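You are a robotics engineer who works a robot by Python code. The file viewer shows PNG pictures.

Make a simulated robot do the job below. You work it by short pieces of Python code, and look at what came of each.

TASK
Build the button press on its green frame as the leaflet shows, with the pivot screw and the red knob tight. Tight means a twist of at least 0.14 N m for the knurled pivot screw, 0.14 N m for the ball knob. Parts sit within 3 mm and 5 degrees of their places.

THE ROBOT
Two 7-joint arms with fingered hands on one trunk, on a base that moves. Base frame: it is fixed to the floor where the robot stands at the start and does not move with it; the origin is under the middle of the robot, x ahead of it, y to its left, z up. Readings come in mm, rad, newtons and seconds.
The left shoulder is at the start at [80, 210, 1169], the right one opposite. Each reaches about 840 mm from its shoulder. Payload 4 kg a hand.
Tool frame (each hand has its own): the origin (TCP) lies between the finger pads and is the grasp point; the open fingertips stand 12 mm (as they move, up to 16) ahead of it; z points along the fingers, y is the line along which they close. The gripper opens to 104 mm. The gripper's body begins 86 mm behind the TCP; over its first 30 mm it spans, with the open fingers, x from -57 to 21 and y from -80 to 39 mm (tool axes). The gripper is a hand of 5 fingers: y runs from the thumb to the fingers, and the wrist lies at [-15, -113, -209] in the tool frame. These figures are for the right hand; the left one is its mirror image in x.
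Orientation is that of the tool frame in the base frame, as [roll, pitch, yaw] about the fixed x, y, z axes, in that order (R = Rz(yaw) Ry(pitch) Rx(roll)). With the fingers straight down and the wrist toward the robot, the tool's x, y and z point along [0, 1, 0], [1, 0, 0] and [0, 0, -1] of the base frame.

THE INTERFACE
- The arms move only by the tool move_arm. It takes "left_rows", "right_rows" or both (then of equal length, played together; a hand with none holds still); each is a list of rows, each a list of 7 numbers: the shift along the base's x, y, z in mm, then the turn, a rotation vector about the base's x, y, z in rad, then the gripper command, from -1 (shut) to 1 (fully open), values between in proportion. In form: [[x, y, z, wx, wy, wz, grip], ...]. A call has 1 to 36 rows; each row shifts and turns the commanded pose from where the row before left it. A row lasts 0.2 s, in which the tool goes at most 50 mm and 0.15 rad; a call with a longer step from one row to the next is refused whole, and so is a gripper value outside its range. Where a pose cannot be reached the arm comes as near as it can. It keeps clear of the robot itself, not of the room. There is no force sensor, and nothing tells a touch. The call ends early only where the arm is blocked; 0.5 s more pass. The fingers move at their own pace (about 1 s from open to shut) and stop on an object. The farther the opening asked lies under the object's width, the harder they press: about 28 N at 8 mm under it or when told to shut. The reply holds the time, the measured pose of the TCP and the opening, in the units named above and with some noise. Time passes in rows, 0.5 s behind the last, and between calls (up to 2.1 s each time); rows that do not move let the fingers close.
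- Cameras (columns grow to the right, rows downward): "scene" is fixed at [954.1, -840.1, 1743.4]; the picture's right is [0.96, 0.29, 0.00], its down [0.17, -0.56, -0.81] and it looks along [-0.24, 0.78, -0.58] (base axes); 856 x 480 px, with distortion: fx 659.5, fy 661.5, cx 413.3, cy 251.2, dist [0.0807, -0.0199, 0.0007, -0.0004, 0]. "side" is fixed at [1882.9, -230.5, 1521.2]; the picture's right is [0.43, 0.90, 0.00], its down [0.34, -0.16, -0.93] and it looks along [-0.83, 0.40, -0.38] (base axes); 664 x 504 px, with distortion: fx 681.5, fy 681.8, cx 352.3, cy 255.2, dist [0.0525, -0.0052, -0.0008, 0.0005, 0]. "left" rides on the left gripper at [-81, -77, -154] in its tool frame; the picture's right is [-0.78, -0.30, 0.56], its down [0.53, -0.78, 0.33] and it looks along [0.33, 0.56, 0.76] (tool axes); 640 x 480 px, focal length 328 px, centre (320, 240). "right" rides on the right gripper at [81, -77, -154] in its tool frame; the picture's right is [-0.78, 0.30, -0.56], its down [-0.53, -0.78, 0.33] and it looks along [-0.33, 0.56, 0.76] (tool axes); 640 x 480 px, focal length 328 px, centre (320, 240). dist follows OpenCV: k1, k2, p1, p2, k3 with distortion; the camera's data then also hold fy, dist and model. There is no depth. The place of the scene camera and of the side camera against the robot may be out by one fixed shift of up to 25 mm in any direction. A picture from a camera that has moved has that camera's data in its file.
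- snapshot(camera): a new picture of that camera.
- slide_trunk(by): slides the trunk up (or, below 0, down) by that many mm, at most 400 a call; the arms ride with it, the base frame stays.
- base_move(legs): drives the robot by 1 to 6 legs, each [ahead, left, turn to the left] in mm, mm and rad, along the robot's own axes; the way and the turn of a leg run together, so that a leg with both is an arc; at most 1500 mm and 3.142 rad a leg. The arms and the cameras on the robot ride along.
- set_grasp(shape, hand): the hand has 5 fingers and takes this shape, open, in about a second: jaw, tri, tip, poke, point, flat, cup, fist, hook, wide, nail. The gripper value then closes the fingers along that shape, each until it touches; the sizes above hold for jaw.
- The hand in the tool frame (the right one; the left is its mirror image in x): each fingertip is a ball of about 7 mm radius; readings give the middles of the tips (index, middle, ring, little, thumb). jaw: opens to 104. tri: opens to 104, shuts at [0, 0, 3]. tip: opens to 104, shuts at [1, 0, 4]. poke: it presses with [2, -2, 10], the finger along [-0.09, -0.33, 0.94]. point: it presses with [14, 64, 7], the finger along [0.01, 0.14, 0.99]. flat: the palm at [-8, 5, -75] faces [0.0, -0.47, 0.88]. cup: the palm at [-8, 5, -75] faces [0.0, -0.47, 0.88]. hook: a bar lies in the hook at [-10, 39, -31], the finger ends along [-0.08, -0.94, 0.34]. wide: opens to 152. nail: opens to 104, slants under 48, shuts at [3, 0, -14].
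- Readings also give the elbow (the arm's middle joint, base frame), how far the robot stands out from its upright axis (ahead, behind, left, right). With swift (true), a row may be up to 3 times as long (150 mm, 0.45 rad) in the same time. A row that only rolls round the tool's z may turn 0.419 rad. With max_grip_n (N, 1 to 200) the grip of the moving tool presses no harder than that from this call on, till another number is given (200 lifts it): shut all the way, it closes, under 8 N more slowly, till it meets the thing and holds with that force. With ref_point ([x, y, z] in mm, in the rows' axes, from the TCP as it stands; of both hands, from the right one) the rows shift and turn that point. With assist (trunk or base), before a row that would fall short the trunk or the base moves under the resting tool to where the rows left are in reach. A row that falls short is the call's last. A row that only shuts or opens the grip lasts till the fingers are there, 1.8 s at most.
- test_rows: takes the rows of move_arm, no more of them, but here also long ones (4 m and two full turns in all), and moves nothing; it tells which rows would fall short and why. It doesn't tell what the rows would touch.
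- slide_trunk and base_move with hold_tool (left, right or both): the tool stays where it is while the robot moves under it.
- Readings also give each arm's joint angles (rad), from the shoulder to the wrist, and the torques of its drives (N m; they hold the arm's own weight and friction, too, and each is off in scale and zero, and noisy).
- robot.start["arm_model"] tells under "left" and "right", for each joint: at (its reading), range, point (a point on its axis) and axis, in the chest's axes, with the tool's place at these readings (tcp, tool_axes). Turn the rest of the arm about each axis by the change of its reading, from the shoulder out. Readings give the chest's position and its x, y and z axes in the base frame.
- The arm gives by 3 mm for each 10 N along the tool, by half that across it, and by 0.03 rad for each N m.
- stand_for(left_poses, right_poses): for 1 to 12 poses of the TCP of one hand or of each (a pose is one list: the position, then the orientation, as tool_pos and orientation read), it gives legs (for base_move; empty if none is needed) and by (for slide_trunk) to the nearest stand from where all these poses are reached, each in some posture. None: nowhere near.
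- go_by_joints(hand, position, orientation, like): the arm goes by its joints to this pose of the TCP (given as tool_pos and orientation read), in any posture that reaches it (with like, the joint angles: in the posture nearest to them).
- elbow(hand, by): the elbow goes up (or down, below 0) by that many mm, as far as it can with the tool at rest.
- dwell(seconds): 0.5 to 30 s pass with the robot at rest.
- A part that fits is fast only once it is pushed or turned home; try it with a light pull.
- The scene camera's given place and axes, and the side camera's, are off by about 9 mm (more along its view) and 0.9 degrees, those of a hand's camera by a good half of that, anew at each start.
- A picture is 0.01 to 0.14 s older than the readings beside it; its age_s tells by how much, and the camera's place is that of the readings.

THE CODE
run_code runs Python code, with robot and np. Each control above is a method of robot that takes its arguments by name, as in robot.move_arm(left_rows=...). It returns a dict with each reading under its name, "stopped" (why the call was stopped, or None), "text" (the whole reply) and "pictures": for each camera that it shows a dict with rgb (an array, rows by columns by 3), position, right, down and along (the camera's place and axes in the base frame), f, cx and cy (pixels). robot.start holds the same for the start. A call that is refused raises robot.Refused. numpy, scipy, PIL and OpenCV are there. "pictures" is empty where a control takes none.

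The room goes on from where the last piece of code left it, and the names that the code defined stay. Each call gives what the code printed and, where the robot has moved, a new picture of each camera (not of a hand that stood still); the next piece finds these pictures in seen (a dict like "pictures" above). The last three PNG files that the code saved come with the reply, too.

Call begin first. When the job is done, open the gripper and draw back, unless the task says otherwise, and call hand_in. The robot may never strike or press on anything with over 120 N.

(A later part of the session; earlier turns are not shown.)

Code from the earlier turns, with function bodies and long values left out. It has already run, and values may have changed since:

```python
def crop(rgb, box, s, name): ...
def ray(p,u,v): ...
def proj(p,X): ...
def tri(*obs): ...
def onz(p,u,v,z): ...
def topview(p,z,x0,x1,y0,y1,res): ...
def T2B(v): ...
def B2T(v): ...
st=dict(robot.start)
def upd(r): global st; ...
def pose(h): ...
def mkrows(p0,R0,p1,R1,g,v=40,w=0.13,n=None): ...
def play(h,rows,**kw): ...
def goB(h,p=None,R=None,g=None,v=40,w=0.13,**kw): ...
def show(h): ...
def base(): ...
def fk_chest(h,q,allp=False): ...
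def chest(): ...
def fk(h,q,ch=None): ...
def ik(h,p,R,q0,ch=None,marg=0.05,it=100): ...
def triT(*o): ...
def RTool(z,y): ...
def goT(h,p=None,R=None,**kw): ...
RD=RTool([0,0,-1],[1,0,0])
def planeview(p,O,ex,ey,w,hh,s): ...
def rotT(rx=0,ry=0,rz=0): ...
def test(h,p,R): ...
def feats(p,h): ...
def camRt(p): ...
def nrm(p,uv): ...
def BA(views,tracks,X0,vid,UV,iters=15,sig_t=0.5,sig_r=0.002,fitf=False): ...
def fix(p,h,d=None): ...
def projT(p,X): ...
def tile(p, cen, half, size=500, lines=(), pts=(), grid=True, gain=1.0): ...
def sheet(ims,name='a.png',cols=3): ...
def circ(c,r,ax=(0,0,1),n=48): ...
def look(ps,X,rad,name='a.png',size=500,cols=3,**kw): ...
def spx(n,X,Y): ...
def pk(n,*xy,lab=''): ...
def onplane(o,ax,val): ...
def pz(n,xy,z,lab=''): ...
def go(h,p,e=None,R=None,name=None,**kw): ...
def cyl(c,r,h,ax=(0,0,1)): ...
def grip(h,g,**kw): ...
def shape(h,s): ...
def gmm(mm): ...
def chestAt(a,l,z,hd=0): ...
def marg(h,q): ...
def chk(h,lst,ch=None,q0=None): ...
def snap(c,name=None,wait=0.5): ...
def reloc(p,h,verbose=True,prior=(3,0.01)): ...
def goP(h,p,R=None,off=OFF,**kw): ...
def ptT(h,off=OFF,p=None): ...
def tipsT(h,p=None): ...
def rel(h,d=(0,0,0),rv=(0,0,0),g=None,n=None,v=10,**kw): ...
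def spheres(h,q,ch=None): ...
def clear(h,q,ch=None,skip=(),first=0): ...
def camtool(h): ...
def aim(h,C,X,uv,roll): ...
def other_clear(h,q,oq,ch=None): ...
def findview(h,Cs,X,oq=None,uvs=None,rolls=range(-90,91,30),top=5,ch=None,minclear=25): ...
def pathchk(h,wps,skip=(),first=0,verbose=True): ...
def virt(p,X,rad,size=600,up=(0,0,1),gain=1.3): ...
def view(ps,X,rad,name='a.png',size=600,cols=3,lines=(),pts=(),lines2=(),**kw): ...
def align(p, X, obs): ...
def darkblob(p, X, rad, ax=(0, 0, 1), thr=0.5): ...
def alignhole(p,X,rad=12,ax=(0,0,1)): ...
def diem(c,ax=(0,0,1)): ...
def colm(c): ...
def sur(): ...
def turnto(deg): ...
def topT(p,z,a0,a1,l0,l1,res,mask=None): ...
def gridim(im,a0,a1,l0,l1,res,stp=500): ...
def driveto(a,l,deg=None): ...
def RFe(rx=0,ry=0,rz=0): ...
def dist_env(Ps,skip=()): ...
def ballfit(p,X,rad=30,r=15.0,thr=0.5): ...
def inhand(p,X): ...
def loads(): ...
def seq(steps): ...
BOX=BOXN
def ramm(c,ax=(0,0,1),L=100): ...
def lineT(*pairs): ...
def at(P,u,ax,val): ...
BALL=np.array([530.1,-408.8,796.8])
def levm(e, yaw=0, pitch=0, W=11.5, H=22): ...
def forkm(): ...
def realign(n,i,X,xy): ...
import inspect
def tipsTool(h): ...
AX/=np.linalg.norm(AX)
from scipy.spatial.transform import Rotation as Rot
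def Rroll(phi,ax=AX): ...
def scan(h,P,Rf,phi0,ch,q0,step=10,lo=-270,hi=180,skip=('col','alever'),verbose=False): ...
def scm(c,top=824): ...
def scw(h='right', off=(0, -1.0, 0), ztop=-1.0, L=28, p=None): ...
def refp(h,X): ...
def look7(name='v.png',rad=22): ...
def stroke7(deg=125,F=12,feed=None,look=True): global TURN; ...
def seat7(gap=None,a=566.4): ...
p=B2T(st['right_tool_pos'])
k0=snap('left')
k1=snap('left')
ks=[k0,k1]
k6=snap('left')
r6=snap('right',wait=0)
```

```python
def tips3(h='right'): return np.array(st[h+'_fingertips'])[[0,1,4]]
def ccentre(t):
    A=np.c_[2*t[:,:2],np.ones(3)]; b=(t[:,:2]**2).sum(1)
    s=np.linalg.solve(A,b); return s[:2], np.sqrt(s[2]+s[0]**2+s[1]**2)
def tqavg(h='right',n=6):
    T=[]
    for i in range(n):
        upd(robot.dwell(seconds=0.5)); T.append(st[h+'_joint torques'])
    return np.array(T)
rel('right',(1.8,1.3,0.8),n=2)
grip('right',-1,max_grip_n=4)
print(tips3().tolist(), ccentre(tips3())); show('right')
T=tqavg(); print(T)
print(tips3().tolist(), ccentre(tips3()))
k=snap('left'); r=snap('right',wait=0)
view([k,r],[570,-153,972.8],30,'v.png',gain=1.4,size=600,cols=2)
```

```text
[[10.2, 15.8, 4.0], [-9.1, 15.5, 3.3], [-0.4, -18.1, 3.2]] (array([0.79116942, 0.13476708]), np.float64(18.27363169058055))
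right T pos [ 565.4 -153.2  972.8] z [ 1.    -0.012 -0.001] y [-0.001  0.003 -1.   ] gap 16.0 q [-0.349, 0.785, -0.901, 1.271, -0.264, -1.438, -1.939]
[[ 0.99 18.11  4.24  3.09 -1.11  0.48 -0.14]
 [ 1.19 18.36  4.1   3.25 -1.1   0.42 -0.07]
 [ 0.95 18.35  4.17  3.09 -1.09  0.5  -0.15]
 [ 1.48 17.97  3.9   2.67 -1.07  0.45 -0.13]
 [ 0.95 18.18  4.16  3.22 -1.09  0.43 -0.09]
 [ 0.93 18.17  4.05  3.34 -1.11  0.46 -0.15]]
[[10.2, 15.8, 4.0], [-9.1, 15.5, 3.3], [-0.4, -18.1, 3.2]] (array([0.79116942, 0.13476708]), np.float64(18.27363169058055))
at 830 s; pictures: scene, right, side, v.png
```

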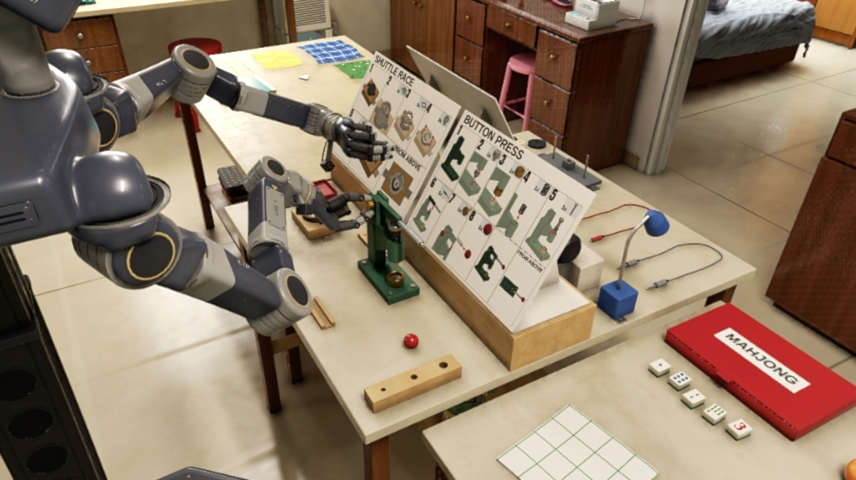

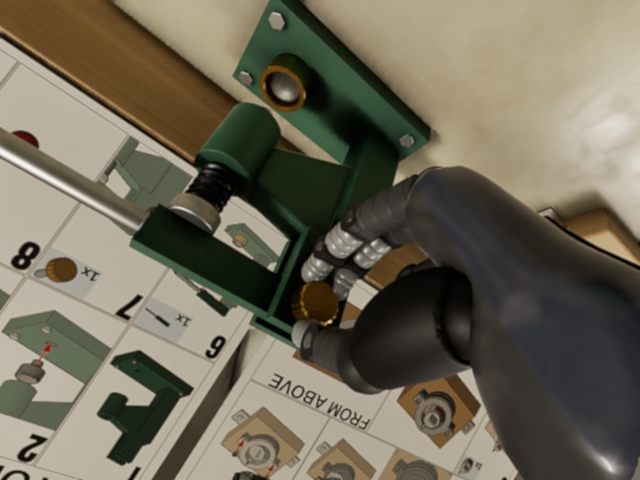

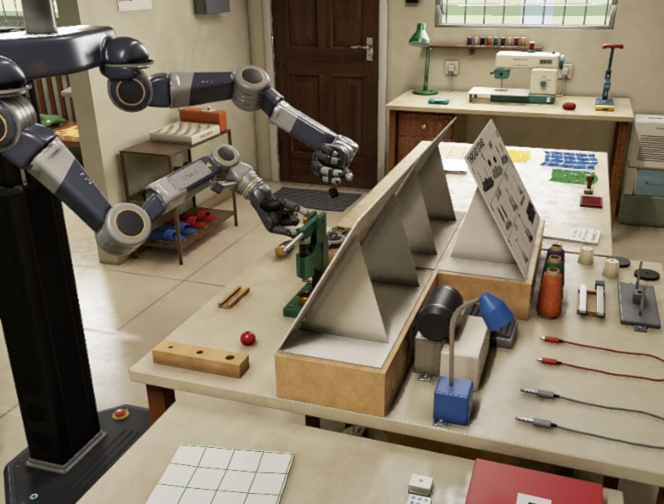

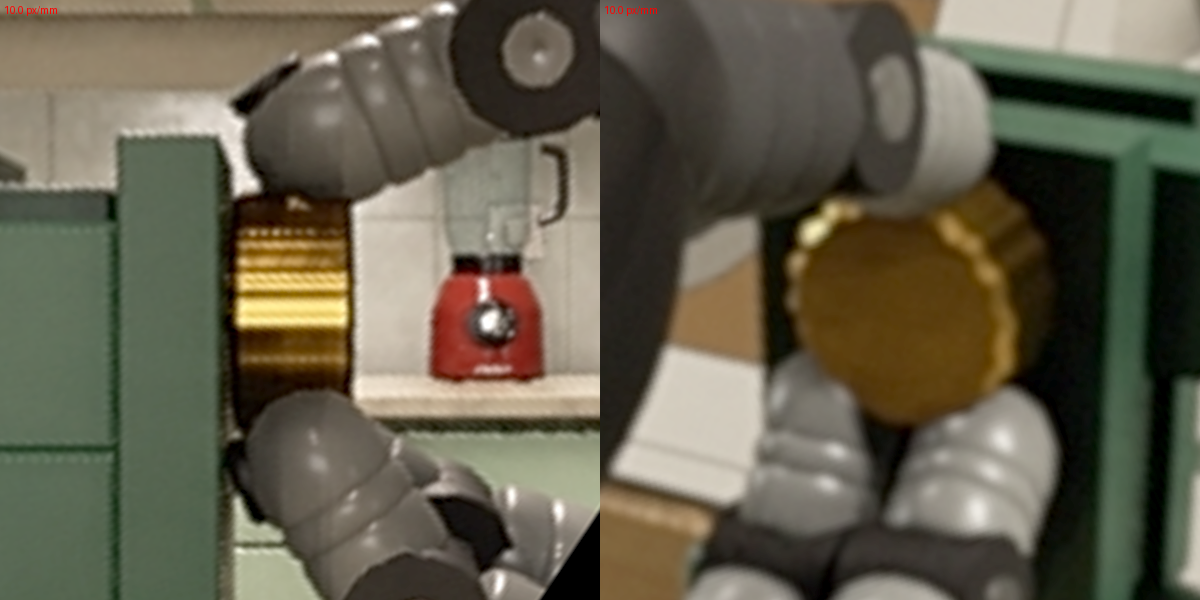

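```python
def jac(h,q,X):
    # numeric: columns per joint: [v at X (m), w]
    p0,R0=fk(h,q)
    J=[]
    for i in range(7):
        d=np.zeros(7); d[i]=1e-4
        p1,R1=fk(h,q+d)
        w=Rot.from_matrix(R1@R0.T).as_rotvec()/1e-4
        v=(p1-p0)/1e-4+np.cross(w,X-p0)
        J.append(np.r_[v/1000,w])
    return np.array(J)
def wrench(h,q,dtau,off=(0,0,3.3),sig=np.array([.5,.5,.35,.35,.06,.08,.04])):
    p0,R0=fk(h,q); X=p0+R0@np.array(off)
    J=jac(h,q,X)
    # prior: bending moments small
    B=np.zeros((2,6)); B[0,3:]=R0[:,0]; B[1,3:]=R0[:,1]
    A=np.r_[J/sig[:,None],B/0.08]; b=np.r_[dtau/sig,0,0]
    w=np.linalg.lstsq(A,b,rcond=None)[0]; C=np.linalg.inv(A.T@A)
    z=np.r_[0,0,0,R0[:,2]]
    return (R0.T@w[:3]).round(1),(R0.T@w[3:]).round(3),round(float(np.sqrt(z@C@z)),3)
def twistlog(steps,deg,h='right',ax=AX,n=4):
    L=[]
    for i in range(steps):
        rel(h,(0,0,0),rv=ax*np.radians(deg),n=2)
        T=tqavg(h,n); L.append((np.array(st[h+'_joint angles']),T.mean(0),tips3(h),B2T(st[h+'_tool_pos'])))
        t=tips3(h)
        if abs(t[2,0])>7 or t[1,1]<7: break
    return L
grip('right',-1,max_grip_n=18)
print(tips3().tolist())
LA=twistlog(6,5)
kk=snap('left')
grip('right',-1,max_grip_n=6); grip('right',gmm(24)); grip('right',gmm(31))
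rel('right',(0,0,0),rv=-AX*np.radians(5*len(LA)),n=5)
k7=snap('left')
LB=twistlog(len(LA),5)
for a,b in zip(LA,LB):
    print(a[2].tolist(),a[3].round(1),(a[1]-b[1]).round(2),wrench('right',a[0],a[1]-b[1]))
view([k,kk,k7],[572,-153,972.8],17,'v.png',gain=1.4,size=520,cols=3)
```

```text
[[10.2, 15.8, 4.0], [-10.6, 13.6, 3.8], [0.1, -15.6, 2.9]]
Traceback (most recent call last):
  File "code142", line 38, in <module>
    print(a[2].tolist(),a[3].round(1),(a[1]-b[1]).round(2),wrench('right',a[0],a[1]-b[1]))
                                                           ~~~~~~^^^^^^^^^^^^^^^^^^^^^^^^
  File "code142", line 13, in wrench
    p0,R0=fk(h,q); X=p0+R0@np.array(off)
    ^^^^^
ValueError: too many values to unpack (expected 2)
at 869 s; pictures: scene, right, side
```

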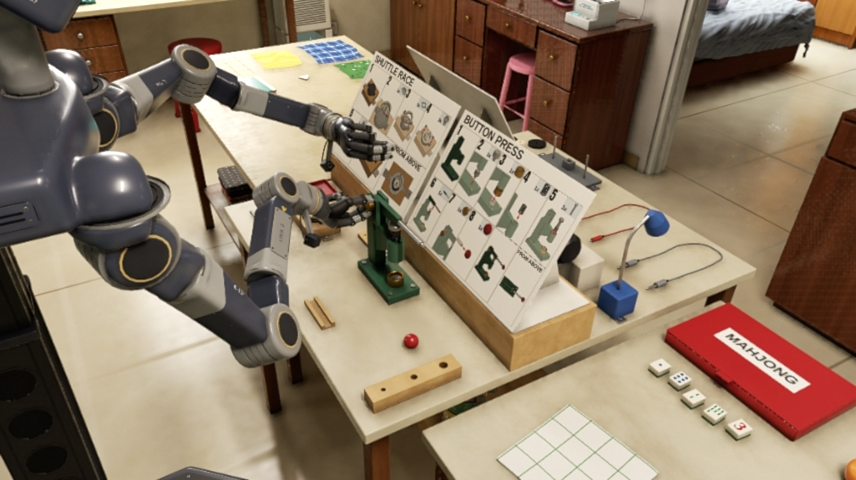

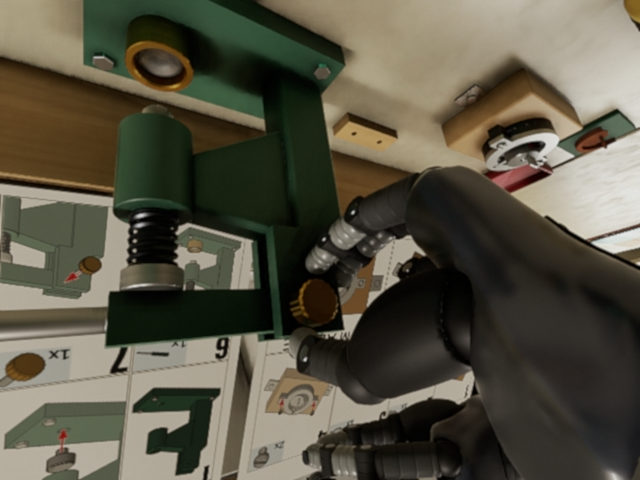

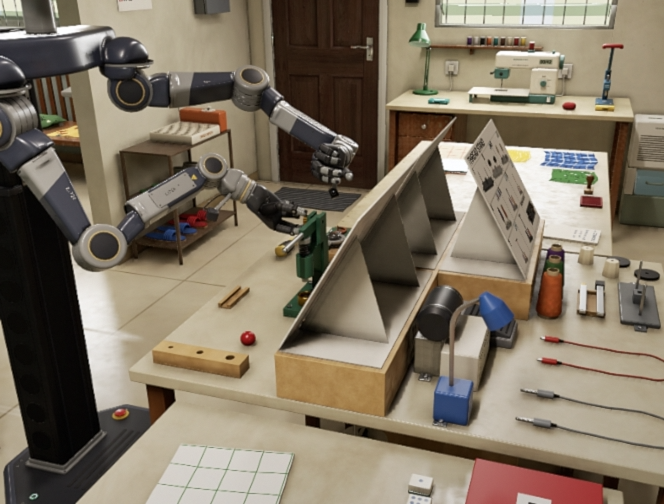

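```python
r_=fk('right',LA[0][0]); print([np.shape(x) for x in r_])
def fk2(h,q):
    r=fk(h,q); return np.array(r[0]),np.array(r[1])
def jac(h,q,X):
    p0,R0=fk2(h,q)
    J=[]
    for i in range(7):
        d=np.zeros(7); d[i]=1e-4
        p1,R1=fk2(h,q+d)
        w=Rot.from_matrix(R1@R0.T).as_rotvec()/1e-4
        v=(p1-p0)/1e-4+np.cross(w,X-p0)
        J.append(np.r_[v/1000,w])
    return np.array(J)
def wrench(h,q,dtau,off=(0,0,3.3),sig=np.array([.5,.5,.35,.35,.06,.08,.04])):
    p0,R0=fk2(h,q); X=p0+R0@np.array(off)
    J=jac(h,q,X)
    B=np.zeros((2,6)); B[0,3:]=R0[:,0]; B[1,3:]=R0[:,1]
    A=np.r_[J/sig[:,None],B/0.08]; b=np.r_[dtau/sig,0,0]
    w=np.linalg.lstsq(A,b,rcond=None)[0]; C=np.linalg.inv(A.T@A)
    z=np.r_[0,0,0,R0[:,2]]
    return (R0.T@w[:3]).round(1),(R0.T@w[3:]).round(3),round(float(np.sqrt(z@C@z)),3)
for a,b in zip(LA,LB):
    print(a[2].tolist(),a[3].round(1),(a[1]-b[1]).round(2),wrench('right',a[0],a[1]-b[1]))
view([k,kk,k7],[572,-153,972.8],17,'v.png',gain=1.4,size=520,cols=3)
```

```text
[(3,), (3, 3), (7, 3)]
[[9.4, 14.5, 4.7], [-10.4, 14.2, 3.8], [-0.7, -16.3, 2.9]] [ 566.5 -151.8  972.4] [-0.17  0.56  0.14  0.13 -0.11  0.05  0.05] (array([ 0. , -0.7, -0.1]), array([-0.002,  0.008,  0.066]), 0.062)
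[[8.2, 13.8, 4.3], [-9.9, 13.2, 3.9], [0.1, -16.5, 2.2]] [ 566.5 -151.9  972.2] [-0.72  0.42 -0.36  0.25  0.15  0.35  0.08] (array([-1.3,  0.1, -0.1]), array([0.006, 0.009, 0.148]), 0.062)
[[8.2, 13.8, 4.3], [-9.9, 13.2, 3.9], [0.1, -16.5, 2.2]] [ 566.5 -152.1  972.1] [-0.8   0.42 -0.19  0.25  0.16  0.64  0.01] (array([-2.3,  0.8,  1.4]), array([0.004, 0.   , 0.129]), 0.062)
[[8.2, 13.8, 4.3], [-9.9, 13.2, 3.9], [-1.7, -15.8, 2.8]] [ 566.6 -152.3  972. ] [-1.12  1.13 -0.48  0.44  0.12  0.8   0.09] (array([-2.8,  0.4,  1.3]), array([0.017, 0.013, 0.231]), 0.062)
[[8.2, 13.8, 4.3], [-9.6, 13.9, 4.3], [-1.7, -15.8, 2.8]] [ 566.7 -154.   973.3] [-1.62  0.51 -0.67  0.43  0.26  0.65  0.18] (array([-2.2,  0.6, -0.3]), array([0.032, 0.015, 0.284]), 0.063)
[[9.4, 13.9, 4.4], [-7.4, 13.5, 4.1], [-0.2, -16.5, 2.9]] [ 567.  -153.2  972.7] [-0.18  0.14  0.11  0.45  0.09  0.45  0.24] (array([-0.9,  0.1,  0.6]), array([ 0.013, -0.008,  0.351]), 0.063)
at 869 s; pictures: v.png
```

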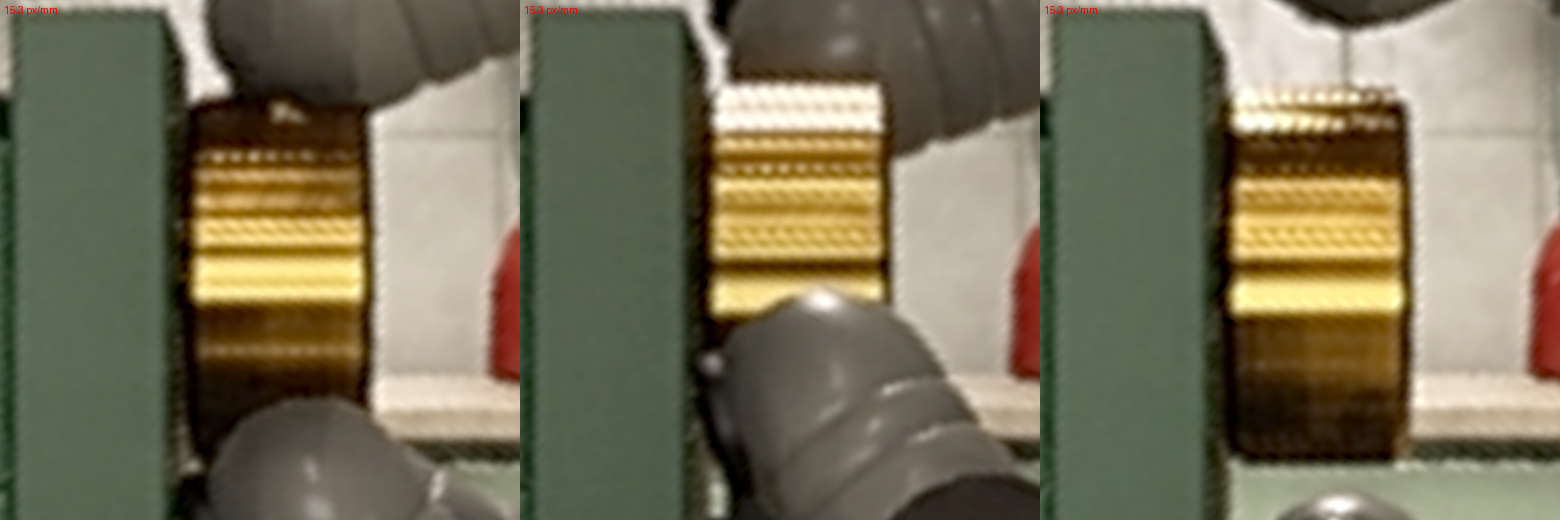

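```python
rel('right',-AX*15,v=5)
rel('right',-AX*45,v=15); show('right')
rA=snap('right')
BOX['screw']=([565,-166,960],[578,-140,986])
AL=np.array([0.0125,1,0]);AL/=np.linalg.norm(AL)
def Rk(phi): return Rroll(phi,AL)
PK=np.array([591,-350,973.])
qg=np.array([0.28,0.5,0.2,1.6,0.6,-1.5,-1.0])
for (a,l,z,hd) in [(-12,-259,1228,0),(-12,-400,1228,0),(0,-500,1228,20),(0,-600,1228,30),(-12,-400,1130,0),(0,-500,1130,20)]:
    o=scan('right',PK,Rk,105,chestAt(a,l,z,hd),qg,step=15,lo=-60,hi=255,skip=('alever',))
    print((a,l,z,hd),' '.join(f"{k}:{v[1]:.2f}/{v[2]:.2f}/{v[3][0]:.0f}{v[3][1][:3]}/{v[0][5]:.1f}" for k,v in o.items()))
    print()
```

```text
right T pos [ 506.2 -151.8  973. ] z [ 1.    -0.014 -0.004] y [ 0.004  0.503 -0.864] gap 31.0 q [-0.241, 0.494, -0.873, 1.62, -0.356, -1.216, -1.662]
(-12, -259, 1228, 0) -60:0.22/0.05/52lea/-2.0 -45:0.27/0.05/49lbo/-2.0 -30:0.24/0.05/47lbo/-2.0 -15:1.45/0.05/37blo/-2.0 0:0.21/0.05/21blo/-1.9 15:0.21/0.05/10blo/-1.8 30:0.38/0.05/4blo/-1.7 45:0.36/0.39/12blo/-1.6 60:0.36/0.53/31blo/-1.5 75:0.36/0.64/50lbo/-1.4 90:0.35/0.69/53lbo/-1.3 105:0.00/0.67/60lbo/-1.3 120:0.32/0.59/61lea/-1.4 135:0.27/0.47/61lea/-1.5 150:0.23/0.34/64lbo/-1.7 165:0.20/0.22/67lbo/-1.8 180:0.17/0.12/52lea/-1.9 195:0.24/0.06/26lea/-1.9 210:0.39/0.08/4lea/-1.9 225:0.92/0.05/8lea/-2.0 240:1.42/0.05/17lea/-2.0 255:0.24/0.05/28lea/-2.0

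(-12, -400, 1228, 0) -60:0.39/0.05/49lea/-2.0 -45:0.24/0.05/47lbo/-2.0 -30:0.23/0.05/45lbo/-1.9 -15:0.21/0.05/40blo/-1.8 0:0.20/0.05/24blo/-1.8 15:0.20/0.05/11blo/-1.7 30:0.40/0.05/3blo/-1.6 45:0.37/0.45/12blo/-1.4 60:0.40/0.71/31blo/-1.2 75:0.44/0.91/50lbo/-1.0 90:0.44/1.05/53lbo/-0.9 105:0.00/1.04/60lbo/-1.0 120:0.38/0.93/61lea/-1.1 135:0.30/0.77/61lea/-1.2 150:0.24/0.61/64lbo/-1.4 165:0.20/0.46/67lbo/-1.6 180:0.17/0.34/52lea/-1.7 195:0.23/0.25/26lea/-1.8 210:0.34/0.24/4lea/-1.8 225:0.19/0.05/4lea/-1.8 240:0.22/0.05/16lea/-1.9 255:0.23/0.05/33lea/-2.0

(0, -500, 1228, 20) -60:0.28/0.05/-14lea/-2.0 -45:0.22/0.05/-13lea/-2.0 -30:0.21/0.05/-15lbo/-1.9 -15:0.20/0.05/-8lea/-1.9 0:0.36/0.05/-4lea/-1.8 15:0.30/0.40/-6blo/-1.6 30:0.29/0.61/0blo/-1.4 45:0.33/0.84/12blo/-1.2 60:0.42/0.94/31blo/-0.9 75:0.53/1.11/50lbo/-0.8 90:0.53/1.21/53lbo/-0.7 105:0.00/1.12/60lbo/-0.8 120:0.40/1.08/61lea/-0.9 135:0.29/0.87/61lea/-1.1 150:0.22/0.66/64lbo/-1.3 165:0.19/0.47/67lbo/-1.5 180:0.17/0.32/52lea/-1.7 195:0.15/0.19/26lea/-1.8 210:0.18/0.10/4lea/-1.9 225:0.21/0.05/-13lea/-2.0 240:0.25/0.06/-22lea/-1.9 255:0.35/0.05/-23lea/-1.9

(0, -600, 1228, 30) -60:0.22/0.05/-21lea/-1.9 -45:0.21/0.05/-20lea/-1.8 -30:0.20/0.05/-20lbo/-1.8 -15:0.20/0.05/-12lea/-1.8 0:0.34/0.08/-5lea/-1.7 15:0.28/0.42/-6blo/-1.5 30:0.27/0.66/0blo/-1.3 45:0.31/0.79/12blo/-1.0 60:0.44/0.81/31blo/-0.8 75:0.68/0.98/50lbo/-0.6 90:0.66/1.23/53lbo/-0.5 105:0.00/1.15/60lbo/-0.6 120:0.41/1.10/61lea/-0.8 135:0.27/1.01/61lea/-1.0 150:0.22/0.79/64lbo/-1.2 165:0.20/0.59/67lbo/-1.4 180:0.17/0.43/52lea/-1.6 195:0.14/0.29/26lea/-1.7 210:0.17/0.20/4lea/-1.8 225:0.20/0.13/-13lea/-1.9 240:0.23/0.11/-22lea/-1.9 255:0.30/0.14/-25lea/-1.9

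(-12, -400, 1130, 0) -60:0.73/0.05/12lea/-2.0 -45:0.75/0.05/5lbo/-2.0 -30:0.22/0.05/2lbo/-1.9 -15:0.21/0.05/2lea/-1.8 0:0.36/0.05/2lea/-1.8 15:0.34/0.39/-6blo/-1.6 30:0.33/0.61/0blo/-1.4 45:0.37/0.79/12blo/-1.2 60:0.42/0.95/24blo/-1.1 75:0.44/1.03/39blo/-1.0 90:0.38/1.02/53lbo/-1.0 105:0.00/0.91/60lbo/-1.1 120:0.31/0.75/61lea/-1.3 135:0.25/0.58/61lea/-1.4 150:0.21/0.41/64lbo/-1.6 165:0.18/0.27/67lbo/-1.7 180:0.17/0.16/52lea/-1.9 195:0.21/0.08/26lea/-1.9 210:0.26/0.05/4lea/-2.0 225:0.41/0.05/-12lea/-1.9 240:0.66/0.05/-2lea/-2.0 255:1.55/0.05/11lea/-2.0

(0, -500, 1130, 20) -60:0.94/0.05/-52lea/-2.0 -45:0.29/0.05/-51lea/-2.0 -30:0.28/0.13/-44lbo/-1.9 -15:0.27/0.25/-27lea/-1.8 0:0.26/0.41/-5lea/-1.6 15:0.27/0.60/-6blo/-1.4 30:0.31/0.81/0blo/-1.2 45:0.39/1.01/12blo/-1.0 60:0.50/1.18/28blo/-0.8 75:0.51/1.06/42blo/-0.7 90:0.41/0.97/53lbo/-0.8 105:0.00/0.92/60lbo/-0.9 120:0.30/0.84/61lea/-1.2 135:0.23/0.62/61lea/-1.4 150:0.20/0.42/64lbo/-1.6 165:0.18/0.25/58blo/-1.8 180:0.16/0.11/52lea/-1.9 195:0.26/0.06/26lea/-2.0 210:0.27/0.06/4lea/-1.9 225:0.20/0.05/-13lea/-2.0 240:0.20/0.05/-22lea/-2.0 255:0.22/0.05/-25lea/-2.0
at 871 s; pictures: scene, right, side
```

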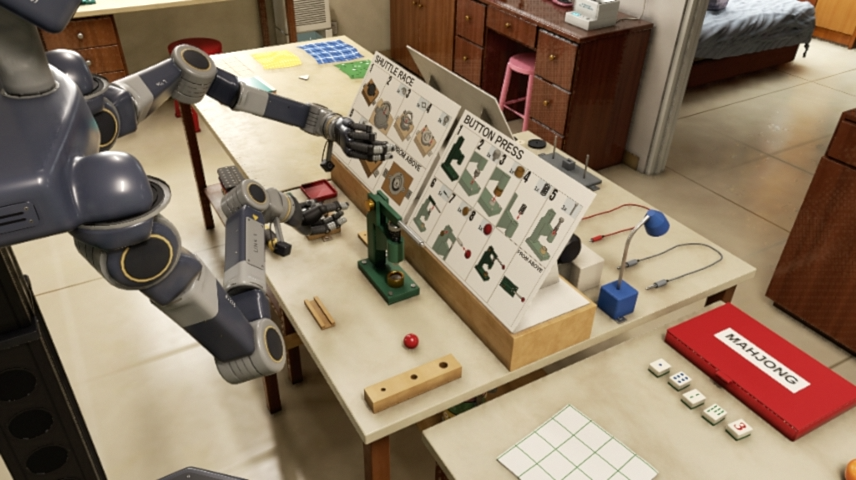

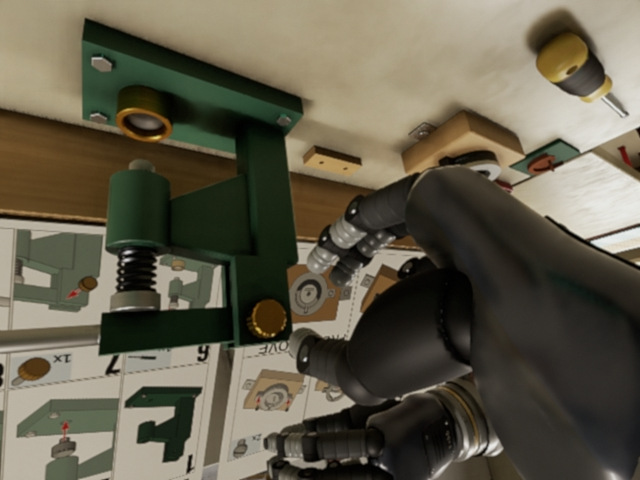

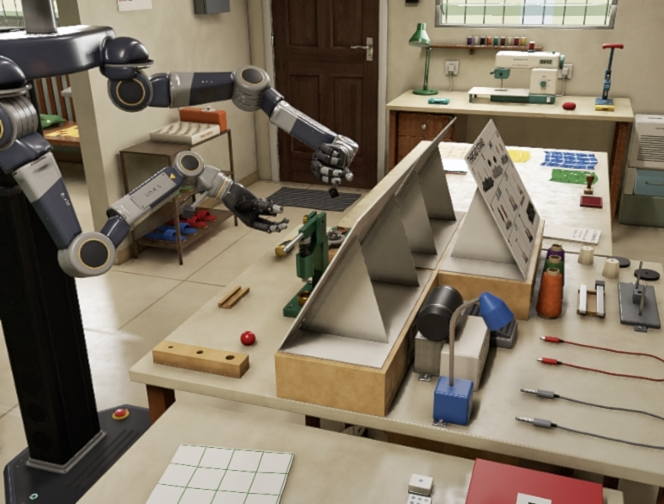

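```python
BOX['block']=([385,-527,781],[575,-490,812])
ch2=chestAt(-12,-400,1228,0)
o=scan('right',PK,Rk,100,ch2,qg,step=10,lo=40,hi=190,skip=('alever',))
for k,v in o.items(): print(k,v[0].round(2),v[3])
import io,contextlib
Cs=[np.array([a,l,z],float) for (a,l,z) in [(591,-320,1140),(591,-290,1140),(591,-260,1130),(560,-300,1140)]]
with contextlib.redirect_stdout(io.StringIO()):
    res=findview('left',Cs,np.array([591,-342,973.]),oq=o[150][0],rolls=range(-180,180,30),top=60,ch=ch2)
for r in res[:22]:
    oc=min(other_clear('left',r[6],v[0],ch2) for v in o.values())
    print(round(r[0]),r[1],r[2],r[3],r[4].round(),r[6].round(2),r[7],r[8],round(oc))
```

```text
40 [-0.24  0.77  0.61  0.36  1.75 -1.43 -1.41] (19.9, 'block')
50 [-0.33  0.67  0.62  0.58  1.75 -1.29 -1.16] (30.9, 'block')
60 [-0.39  0.6   0.61  0.75  1.72 -1.16 -0.91] (44.6, 'block')
70 [-0.42  0.54  0.58  0.88  1.65 -1.05 -0.65] (49.4, 'leaflet')
80 [-0.44  0.51  0.55  0.99  1.53 -0.97 -0.37] (50.7, 'lbox')
90 [-0.44  0.49  0.52  1.08  1.38 -0.93 -0.07] (53.0, 'lbox')
100 [-0.43  0.48  0.49  1.15  1.21 -0.94  0.23] (57.5, 'lbox')
110 [-0.42  0.5   0.46  1.19  1.06 -0.99  0.51] (61.5, 'leaflet')
120 [-0.4   0.53  0.44  1.21  0.93 -1.07  0.76] (60.6, 'leaflet')
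130 [-0.38  0.57  0.43  1.2   0.83 -1.17  0.97] (60.9, 'leaflet')
140 [-0.36  0.63  0.42  1.18  0.75 -1.29  1.14] (62.3, 'leaflet')
150 [-0.34  0.69  0.41  1.13  0.7  -1.4   1.3 ] (63.7, 'lbox')
160 [-0.32  0.75  0.41  1.06  0.66 -1.5   1.43] (65.6, 'lbox')
170 [-0.3   0.83  0.41  0.96  0.63 -1.59  1.55] (69.0, 'lbox')
180 [-0.27  0.9   0.41  0.85  0.61 -1.67  1.66] (52.2, 'leaflet')
190 [-0.24  0.98  0.41  0.71  0.6  -1.73  1.76] (34.2, 'leaflet')
65 [ 591. -260. 1130.] (540, 300) -180 [ 480. -334.  993.] [ 0.34  1.88 -2.05  1.25 -0.85  1.39 -0.48] 82.6 alever 51
63 [ 591. -290. 1140.] (540, 300) -180 [ 480. -338.  992.] [ 0.19  1.92 -2.15  1.19 -0.86  1.47 -0.39] 82.1 alever 46
62 [ 560. -300. 1140.] (540, 300) -150 [ 479. -354.  975.] [ 0.15  1.96 -2.19  1.33 -0.94  1.29 -0.1 ] 83.8 alever 37
60 [ 591. -320. 1140.] (540, 300) -180 [ 480. -342.  986.] [ 0.03  1.92 -2.25  1.11 -0.88  1.56 -0.31] 81.1 alever 40
60 [ 560. -300. 1140.] (540, 300) -120 [ 488. -298.  963.] [ 0.25  2.02 -2.25  1.51 -1.19  1.14 -0.48] 78.9 arm 62
58 [ 591. -290. 1140.] (470, 200) -150 [ 492. -348.  987.] [ 0.38  1.91 -2.08  1.36 -0.91  1.15 -0.79] 77.2 alever 41
57 [ 560. -300. 1140.] (540, 120) -90 [ 452. -320.  983.] [ 0.46  1.96 -2.1   1.5  -0.93  1.13 -1.09] 92.5 alever 90
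56 [ 591. -320. 1140.] (540, 120) -120 [ 459. -307. 1002.] [ 0.32  1.94 -2.13  1.24 -0.87  1.45 -1.27] 82.5 alever 92
56 [ 560. -300. 1140.] (540, 300) 60 [ 687. -377. 1019.] [ 0.1   1.55 -1.6   0.41 -0.91  1.11  1.74] 31.6 leaflet 45
55 [ 560. -300. 1140.] (470, 200) -120 [ 492. -362.  972.] [ 0.31  1.99 -2.19  1.52 -1.03  0.91 -0.47] 81.5 alever 32
53 [ 560. -300. 1140.] (470, 200) 90 [ 682. -367. 1009.] [-0.03  1.64 -1.9   0.36 -0.9   1.19  1.52] 33.8 leaflet 26
45 [ 560. -300. 1140.] (420, 110) 120 [ 692. -372. 1022.] [-0.04  1.75 -2.11  0.62 -1.01  1.02  1.36] 30.6 leaflet 10
45 [ 560. -300. 1140.] (540, 120) 30 [ 666. -226.  999.] [ 0.25  1.85 -2.28  0.83 -1.    0.85  2.86] 27.2 leaflet 108
at 871 s; pictures: none, as the robot has not moved
```

```python
Cs=[np.array([a,l,z],float) for (a,l,z) in [(420,-310,975),(430,-280,975),(400,-300,975),(470,-300,1095),(480,-270,1085)]]
with contextlib.redirect_stdout(io.StringIO()):
    res2=findview('left',Cs,np.array([591,-342,973.]),oq=o[100][0],rolls=range(-180,180,30),top=60,ch=ch2)
for i,r in enumerate(res2[:40]):
    oc=min(other_clear('left',r[6],v[0],ch2) for v in o.values())
    print(i,round(r[0]),r[1],r[2],r[3],r[4].round(),r[6].round(2),r[7],r[8],round(oc))
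```

```text
0 97 [ 420. -310.  975.] (540, 300) 60 [ 585. -283. 1068.] [ 1.06  0.76 -1.77  1.66 -1.84 -0.58  1.89] 50.4 alever 77
1 96 [ 400. -300.  975.] (540, 300) 60 [ 565. -278. 1068.] [ 1.15  0.79 -1.86  1.72 -1.87 -0.6   1.95] 56.4 alever 83
2 96 [ 430. -280.  975.] (540, 300) 90 [ 577. -335. 1084.] [ 0.98  0.99 -1.77  1.68 -2.07 -0.36  1.88] 74.3 alever 62
3 93 [ 400. -300.  975.] (540, 300) 90 [ 554. -332. 1084.] [ 1.11  0.56 -1.62  1.83 -2.07 -0.08  1.48] 82.3 alever 68
4 93 [ 420. -310.  975.] (540, 300) 90 [ 575. -337. 1084.] [ 0.96  0.5  -1.44  1.76 -2.09 -0.03  1.43] 75.6 alever 60
5 92 [ 430. -280.  975.] (540, 300) 60 [ 597. -283. 1068.] [ 1.    1.01 -1.87  1.55 -1.94 -0.69  2.3 ] 44.9 alever 77
6 91 [ 430. -280.  975.] (540, 120) 90 [ 593. -237. 1066.] [ 0.91  0.2  -1.08  1.76 -1.82  0.02  1.14] 52.7 alever 104
7 91 [ 400. -300.  975.] (540, 120) 90 [ 554. -233. 1066.] [ 1.28 -0.11 -1.36  1.88 -2.16  0.02  1.18] 68.3 alever 112
8 86 [ 430. -280.  975.] (540, 120) 120 [ 572. -293. 1103.] [ 0.91  0.24 -1.22  1.82 -2.41  0.03  1.23] 98.1 alever 84
9 85 [ 430. -280.  975.] (470, 200) 90 [ 604. -284. 1054.] [ 0.9   0.4  -1.18  1.72 -2.2   0.17  1.62] 44.1 alever 62
10 82 [ 480. -270. 1085.] (540, 120) 120 [ 658. -339. 1096.] [ 0.62  1.58 -1.67  1.53 -2.33  0.41  2.6 ] 95.9 leaflet 67
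11 81 [ 430. -280.  975.] (540, 300) 120 [ 557. -387. 1070.] [ 0.9   0.82 -1.61  1.78 -2.41  0.08  1.6 ] 78.2 alever 27
12 78 [ 480. -270. 1085.] (540, 120) 150 [ 621. -398. 1098.] [ 0.53  1.77 -1.88  1.6  -2.4   0.26  2.43] 115.0 alever 33
13 76 [ 470. -300. 1095.] (540, 120) 150 [ 638. -391. 1097.] [ 0.43  1.73 -1.79  1.56 -2.42  0.59  2.54] 113.7 leaflet 32
14 75 [ 470. -300. 1095.] (540, 300) 90 [ 649. -360. 1067.] [ 0.47  1.91 -2.14  1.41 -1.69 -0.04  2.86] 78.0 alever 51
15 74 [ 480. -270. 1085.] (420, 110) 150 [ 644. -367. 1073.] [ 0.39  1.85 -2.    1.54 -2.38  0.5   2.52] 78.1 alever 12
16 73 [ 480. -270. 1085.] (420, 110) 120 [ 664. -313. 1058.] [ 0.43  1.89 -2.05  1.43 -2.12  0.44  2.8 ] 72.3 leaflet 41
17 73 [ 470. -300. 1095.] (420, 110) 150 [ 652. -355. 1072.] [ 0.26  1.87 -2.02  1.46 -2.26  0.74  2.61] 77.3 alever 17
18 73 [ 470. -300. 1095.] (540, 120) 120 [ 660. -325. 1095.] [ 0.53  1.47 -1.51  1.54 -2.53  0.79  2.73] 94.1 leaflet 72
19 73 [ 420. -310.  975.] (540, 120) 90 [ 572. -238. 1066.] [ 1.71 -0.18 -1.79  1.82 -2.37  0.01  1.32] 59.2 alever 103
20 73 [ 400. -300.  975.] (540, 120) 120 [ 542. -291. 1103.] [ 1.38 -0.09 -1.62  1.92 -2.73  0.05  1.23] 110.3 alever 92
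21 72 [ 470. -300. 1095.] (470, 200) 120 [ 650. -352. 1055.] [ 0.29  2.03 -2.25  1.41 -1.81  0.26  2.79] 73.2 alever 26
22 72 [ 400. -300.  975.] (470, 200) 90 [ 573. -278. 1054.] [ 0.75  0.12 -0.95  1.85 -2.74  0.22  1.88] 51.0 alever 67
23 72 [ 430. -280.  975.] (470, 200) 120 [ 587. -329. 1073.] [ 0.78  0.39 -1.18  1.8  -2.73  0.28  1.62] 71.3 alever 39
24 71 [ 430. -280.  975.] (540, 120) 150 [ 546. -358. 1105.] [ 0.89  0.25 -1.36  1.83 -2.74  0.06  1.05] 112.6 alever 53
25 70 [ 480. -270. 1085.] (540, 120) 90 [ 670. -276. 1068.] [ 0.69  1.37 -1.48  1.49 -2.39  0.59  2.84] 71.7 leaflet 96
26 69 [ 480. -270. 1085.] (420, 110) 90 [ 661. -265. 1024.] [ 0.57  1.7  -1.86  1.37 -1.97  0.56  2.88] 51.1 alever 60
27 69 [ 470. -300. 1095.] (540, 300) 60 [ 657. -305. 1056.] [ 0.68  1.07 -1.23  1.5  -2.34  0.59  2.88] 62.2 alever 72
28 68 [ 480. -270. 1085.] (540, 120) -90 [ 463. -376.  927.] [ 0.39  1.9  -2.45  1.86 -2.51  0.25  0.74] 100.4 ball 63
29 68 [ 400. -300.  975.] (420, 110) 120 [ 564. -271. 1068.] [ 1.59 -0.58 -1.56  1.89 -2.74  0.34  0.77] 72.8 alever 63
30 68 [ 470. -300. 1095.] (420, 110) 120 [ 658. -297. 1058.] [ 0.4   1.77 -1.86  1.41 -2.19  0.82  2.85] 74.5 alever 44
31 68 [ 400. -300.  975.] (540, 120) 150 [ 527. -360. 1105.] [ 1.38 -0.1  -1.76  1.89 -2.74  0.09  0.69] 119.5 alever 59
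32 68 [ 470. -300. 1095.] (470, 200) 90 [ 653. -302. 1041.] [ 0.59  1.48 -1.56  1.43 -2.18  0.71  2.88] 57.7 alever 57
33 66 [ 470. -300. 1095.] (540, 300) -90 [ 504. -314.  907.] [ 0.12  1.85 -2.45  1.78 -2.15  0.98  0.68] 68.9 arm 58
34 65 [ 470. -300. 1095.] (540, 120) 90 [ 655. -260. 1069.] [ 0.57  1.13 -1.18  1.56 -2.72  1.02  2.88] 79.1 alever 99
35 65 [ 470. -300. 1095.] (540, 120) -90 [ 470. -404.  935.] [ 0.19  1.95 -2.43  1.85 -2.26  0.44  0.91] 101.6 ball 47
36 65 [ 470. -300. 1095.] (540, 120) -60 [ 465. -340.  908.] [ 0.32  1.92 -2.45  1.88 -2.25  0.56  0.29] 93.7 arm 79
37 65 [ 400. -300.  975.] (540, 300) 120 [ 542. -386. 1070.] [ 0.89  0.45 -1.44  1.88 -2.73  0.3   1.55] 86.9 alever 32
38 63 [ 420. -310.  975.] (470, 200) 90 [ 592. -283. 1054.] [-0.06  0.14 -0.12  1.79 -2.74  0.23  1.8 ] 45.0 alever 62
39 63 [ 470. -300. 1095.] (470, 200) -60 [ 513. -326.  911.] [ 0.34  1.8  -2.44  1.83 -2.64  0.78  0.46] 46.6 arm 53
at 871 s; pictures: none, as the robot has not moved
```

```python
LV8=res2[0]
wpr=[([470,-260,1000],rotT(0,-45,0)@rotT(0,0,115)@RD),([440,-330,980],rotT(0,0,45)@RD),([450,-300,960],RD)]
pathchk('right',wpr)
Rl=pose('left')[1]
wpl=[([560,-20,1110],Rl),([500,10,1110],rotT(0,0,20)@Rl)]
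r=pathchk('left',wpl)
```

```text
path [ 470 -260 1000] clear (46.8, 'screw') other 106 ik 0.0 [-0.04  0.54 -0.4   1.89  0.53 -1.67 -1.53]
path [ 440 -330  980] clear (94.0, 'alever') other 144 ik 0.0 [-0.08  0.48 -0.09  1.94  0.41 -1.83 -0.39]
path [ 450 -300  960] clear (84.2, 'alever') other 185 ik 0.0 [-0.35  0.43 -0.21  1.91 -0.25 -1.77  0.44]
path [ 560  -20 1110] clear (73.3, 'col') other 108 ik 0.0 [ 0.97  1.64 -2.22  1.04 -2.57 -1.5   2.77]
path [ 500   10 1110] clear (145.1, 'col') other 132 ik 0.0 [ 1.36  1.73 -2.21  1.59 -2.46 -1.12  2.51]
at 871 s; pictures: none, as the robot has not moved
```

```python
for pT,R in wpl:
    goT('left',pT,R,v=20,w=0.1); show('left')
for pT,R in wpr:
    goT('right',pT,R,v=20,w=0.12); show('right')
print(base(), st['stands out'])
```

```text
left T pos [ 559.2  -19.9 1112. ] z [ 0.738 -0.674 -0.018] y [-0.662 -0.729  0.172] gap 14.8 q [0.977, 1.66, -2.229, 1.072, -2.559, -1.496, 2.763]
left T pos [ 500.4    9.8 1109.8] z [ 0.925 -0.381 -0.021] y [-0.371 -0.912  0.174] gap 14.8 q [1.353, 1.754, -2.227, 1.604, -2.428, -1.122, 2.492]
right T pos [ 471.6 -259.8  999.5] z [ 0.708  0.006 -0.706] y [-0.302  0.906 -0.295] gap 31.0 q [-0.024, 0.538, -0.403, 1.897, 0.539, -1.669, -1.539]
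right T pos [ 440.9 -330.2  979.8] z [-0.003 -0.    -1.   ] y [ 0.709  0.705 -0.003] gap 31.0 q [-0.07, 0.475, -0.096, 1.944, 0.412, -1.838, -0.382]
right T pos [ 450.7 -299.5  961.5] z [-0.008 -0.003 -1.   ] y [ 1.     0.003 -0.008] gap 31.0 q [-0.335, 0.438, -0.22, 1.916, -0.239, -1.785, 0.44]
base T [ -12. -259.] hd 0.2 out [532.0, 270.0, 561.0, 290.0] chest z 1228.3
None [532.0, 270.0, 561.0, 290.0]
at 881 s; pictures: scene, right, left, side
```

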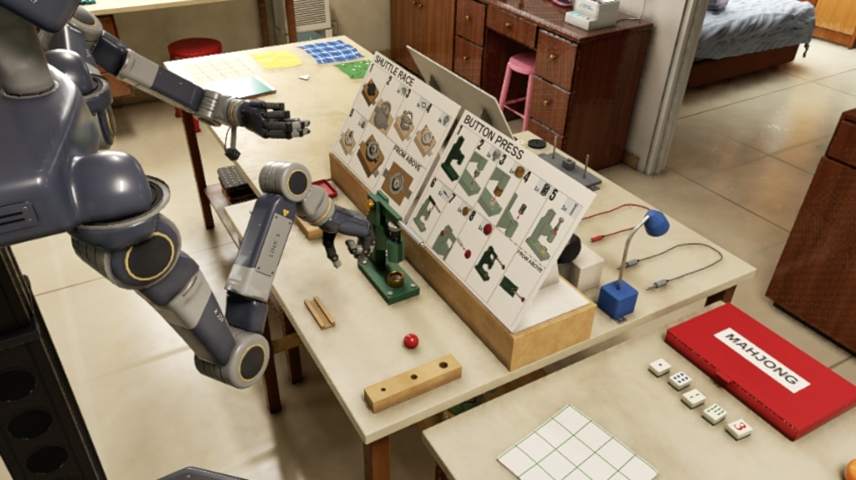

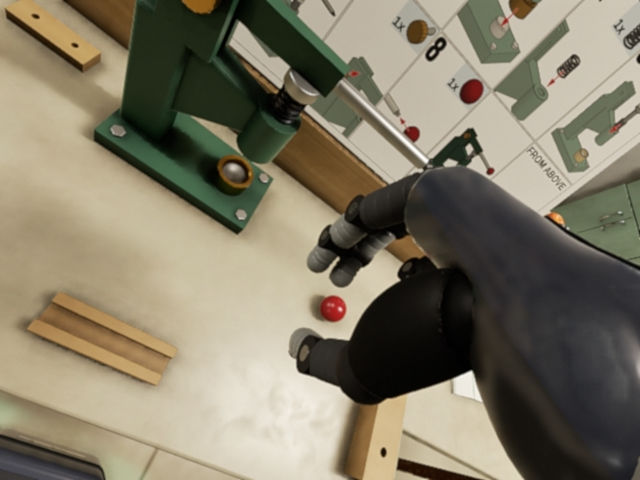

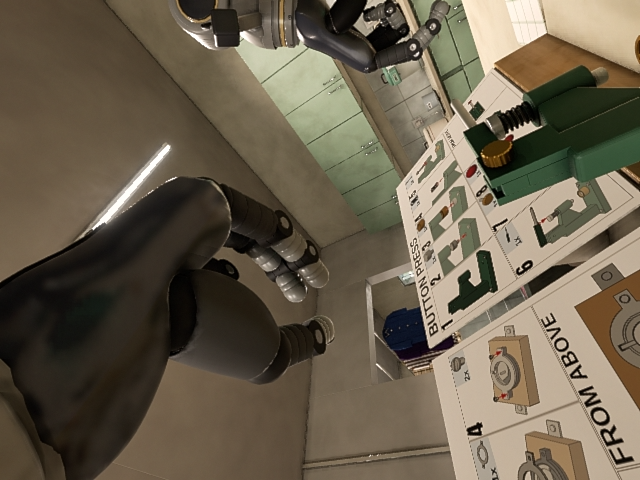

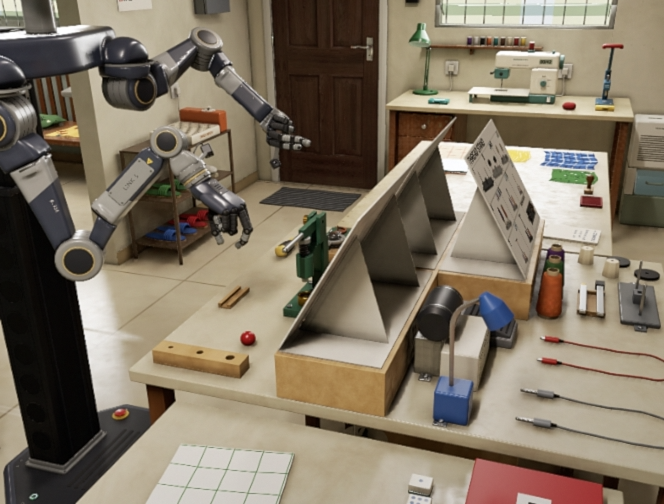

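```python
driveto(-12,-400,0); base(); show('right'); show('left')
b1=snap('right')
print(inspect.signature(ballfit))
print(ballfit(b1,BALL))
view([b1],BALL,30,'v.png',size=500,lines=[circ(BALL,15)])
```

```text
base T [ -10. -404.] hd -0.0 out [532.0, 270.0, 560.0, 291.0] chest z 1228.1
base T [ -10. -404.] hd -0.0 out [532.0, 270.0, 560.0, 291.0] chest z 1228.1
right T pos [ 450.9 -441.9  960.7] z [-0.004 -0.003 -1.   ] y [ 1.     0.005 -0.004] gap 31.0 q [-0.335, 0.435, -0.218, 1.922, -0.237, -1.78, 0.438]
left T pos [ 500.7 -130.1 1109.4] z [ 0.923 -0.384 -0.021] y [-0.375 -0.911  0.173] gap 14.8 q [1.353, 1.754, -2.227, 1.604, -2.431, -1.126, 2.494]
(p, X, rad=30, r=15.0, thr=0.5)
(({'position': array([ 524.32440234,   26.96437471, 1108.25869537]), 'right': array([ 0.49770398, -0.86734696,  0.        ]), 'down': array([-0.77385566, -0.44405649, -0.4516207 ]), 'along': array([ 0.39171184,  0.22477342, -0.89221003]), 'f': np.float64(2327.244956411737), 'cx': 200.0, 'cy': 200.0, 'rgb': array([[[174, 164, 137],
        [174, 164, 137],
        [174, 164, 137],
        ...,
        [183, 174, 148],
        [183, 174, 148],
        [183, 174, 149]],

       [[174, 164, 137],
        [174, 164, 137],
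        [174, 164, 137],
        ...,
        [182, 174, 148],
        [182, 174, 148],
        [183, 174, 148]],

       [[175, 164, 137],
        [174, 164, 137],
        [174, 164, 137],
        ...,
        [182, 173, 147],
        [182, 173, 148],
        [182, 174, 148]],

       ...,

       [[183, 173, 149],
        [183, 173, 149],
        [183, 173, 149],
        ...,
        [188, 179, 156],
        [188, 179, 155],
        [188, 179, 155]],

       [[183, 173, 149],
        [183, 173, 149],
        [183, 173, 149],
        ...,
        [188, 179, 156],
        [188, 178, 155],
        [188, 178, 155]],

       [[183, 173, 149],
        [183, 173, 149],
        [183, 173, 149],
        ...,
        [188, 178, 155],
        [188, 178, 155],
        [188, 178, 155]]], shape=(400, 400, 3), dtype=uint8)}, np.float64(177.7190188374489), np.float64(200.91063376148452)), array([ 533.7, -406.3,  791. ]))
at 884 s; pictures: scene, right, left, side, v.png
```

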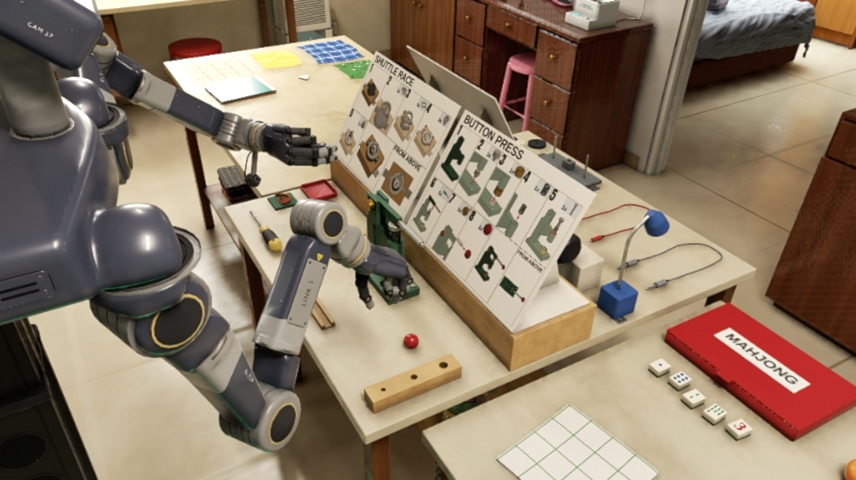

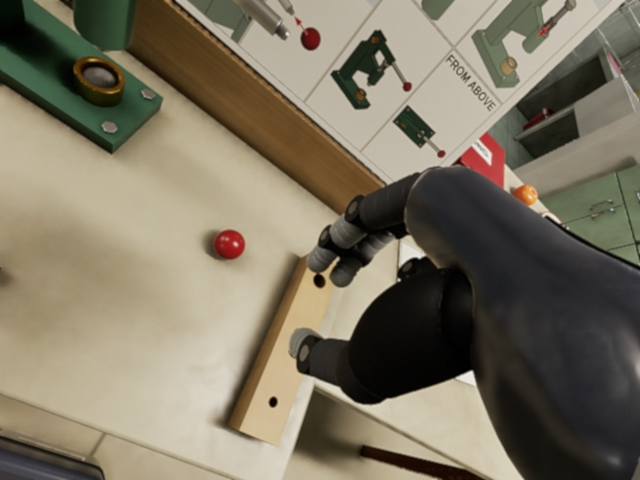

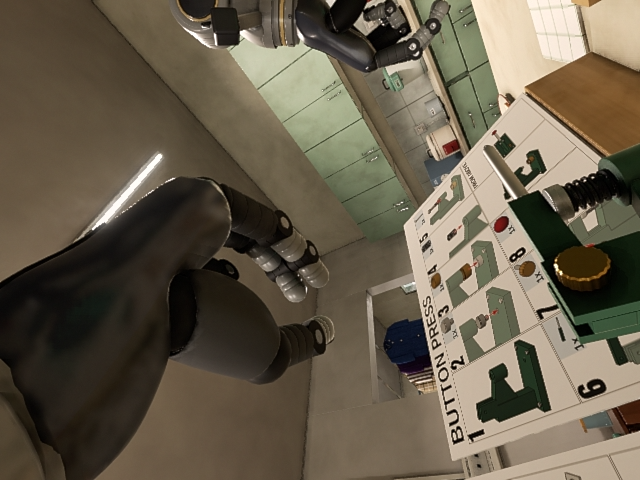

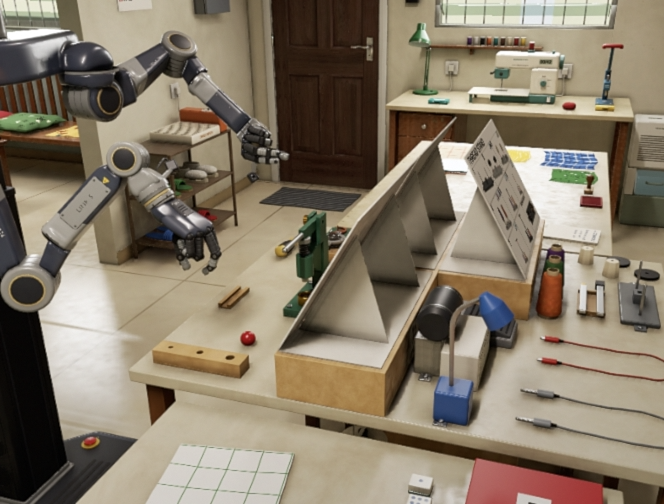

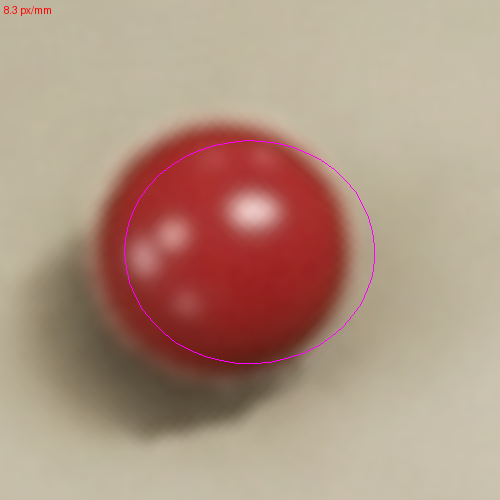

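```python
BALL2=np.array([531,-405.5,796.5])
wpr=[([500,-425,900],RD),([531,-405.5,840],RD),([531,-405.5,800],RD)]
pathchk('right',wpr,skip=('ball',))
goT('right',wpr[0][0],RD,g=gmm(50),v=15)
b2=snap('right'); show('right')
goT('right',wpr[1][0],RD,v=10)
b3=snap('right'); show('right')
fs=[ballfit(b,BALL2) for b in (b1,b2,b3)]
for f in fs:
    pp,u,v=f[0]
    d=pp['along']+pp['right']*(u-pp['cx'])/pp['f']+pp['down']*(v-pp['cy'])/pp['f']
    X=pp['position']+d*(796.3-pp['position'][2])/d[2]
    print(f[1],B2T(X).round(1))
```

```text
path [ 500 -425  900] clear (77.6, 'alever') other 165 ik 0.0 [-0.32  0.43 -0.21  1.65 -0.23 -1.51  0.49]
path [ 531. -406.  840.] clear (44.0, 'table') other 165 ik 0.0 [-0.34  0.45 -0.22  1.4  -0.24 -1.29  0.56]
path [ 531. -406.  800.] clear (4.0, 'table') other 185 ik 0.0 [-0.34  0.42 -0.22  1.31 -0.26 -1.17  0.6 ]
right T pos [ 499.  -423.3  900.3] z [-0.003  0.001 -1.   ] y [ 1.    -0.003 -0.003] gap 48.5 q [-0.328, 0.429, -0.209, 1.656, -0.23, -1.513, 0.497]
right T pos [ 531.5 -406.7  840.9] z [ 0.003 -0.003 -1.   ] y [1.    0.005 0.003] gap 48.5 q [-0.34, 0.447, -0.216, 1.412, -0.244, -1.293, 0.559]
[ 533.8 -406.4  790.9] [ 531.2 -405.6  796.3]
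[ 531.7 -405.8  793.9] [ 530.7 -405.2  796.3]
[ 532.1 -403.9  796.6] [ 532.3 -404.   796.3]
at 889 s; pictures: scene, right, side
```

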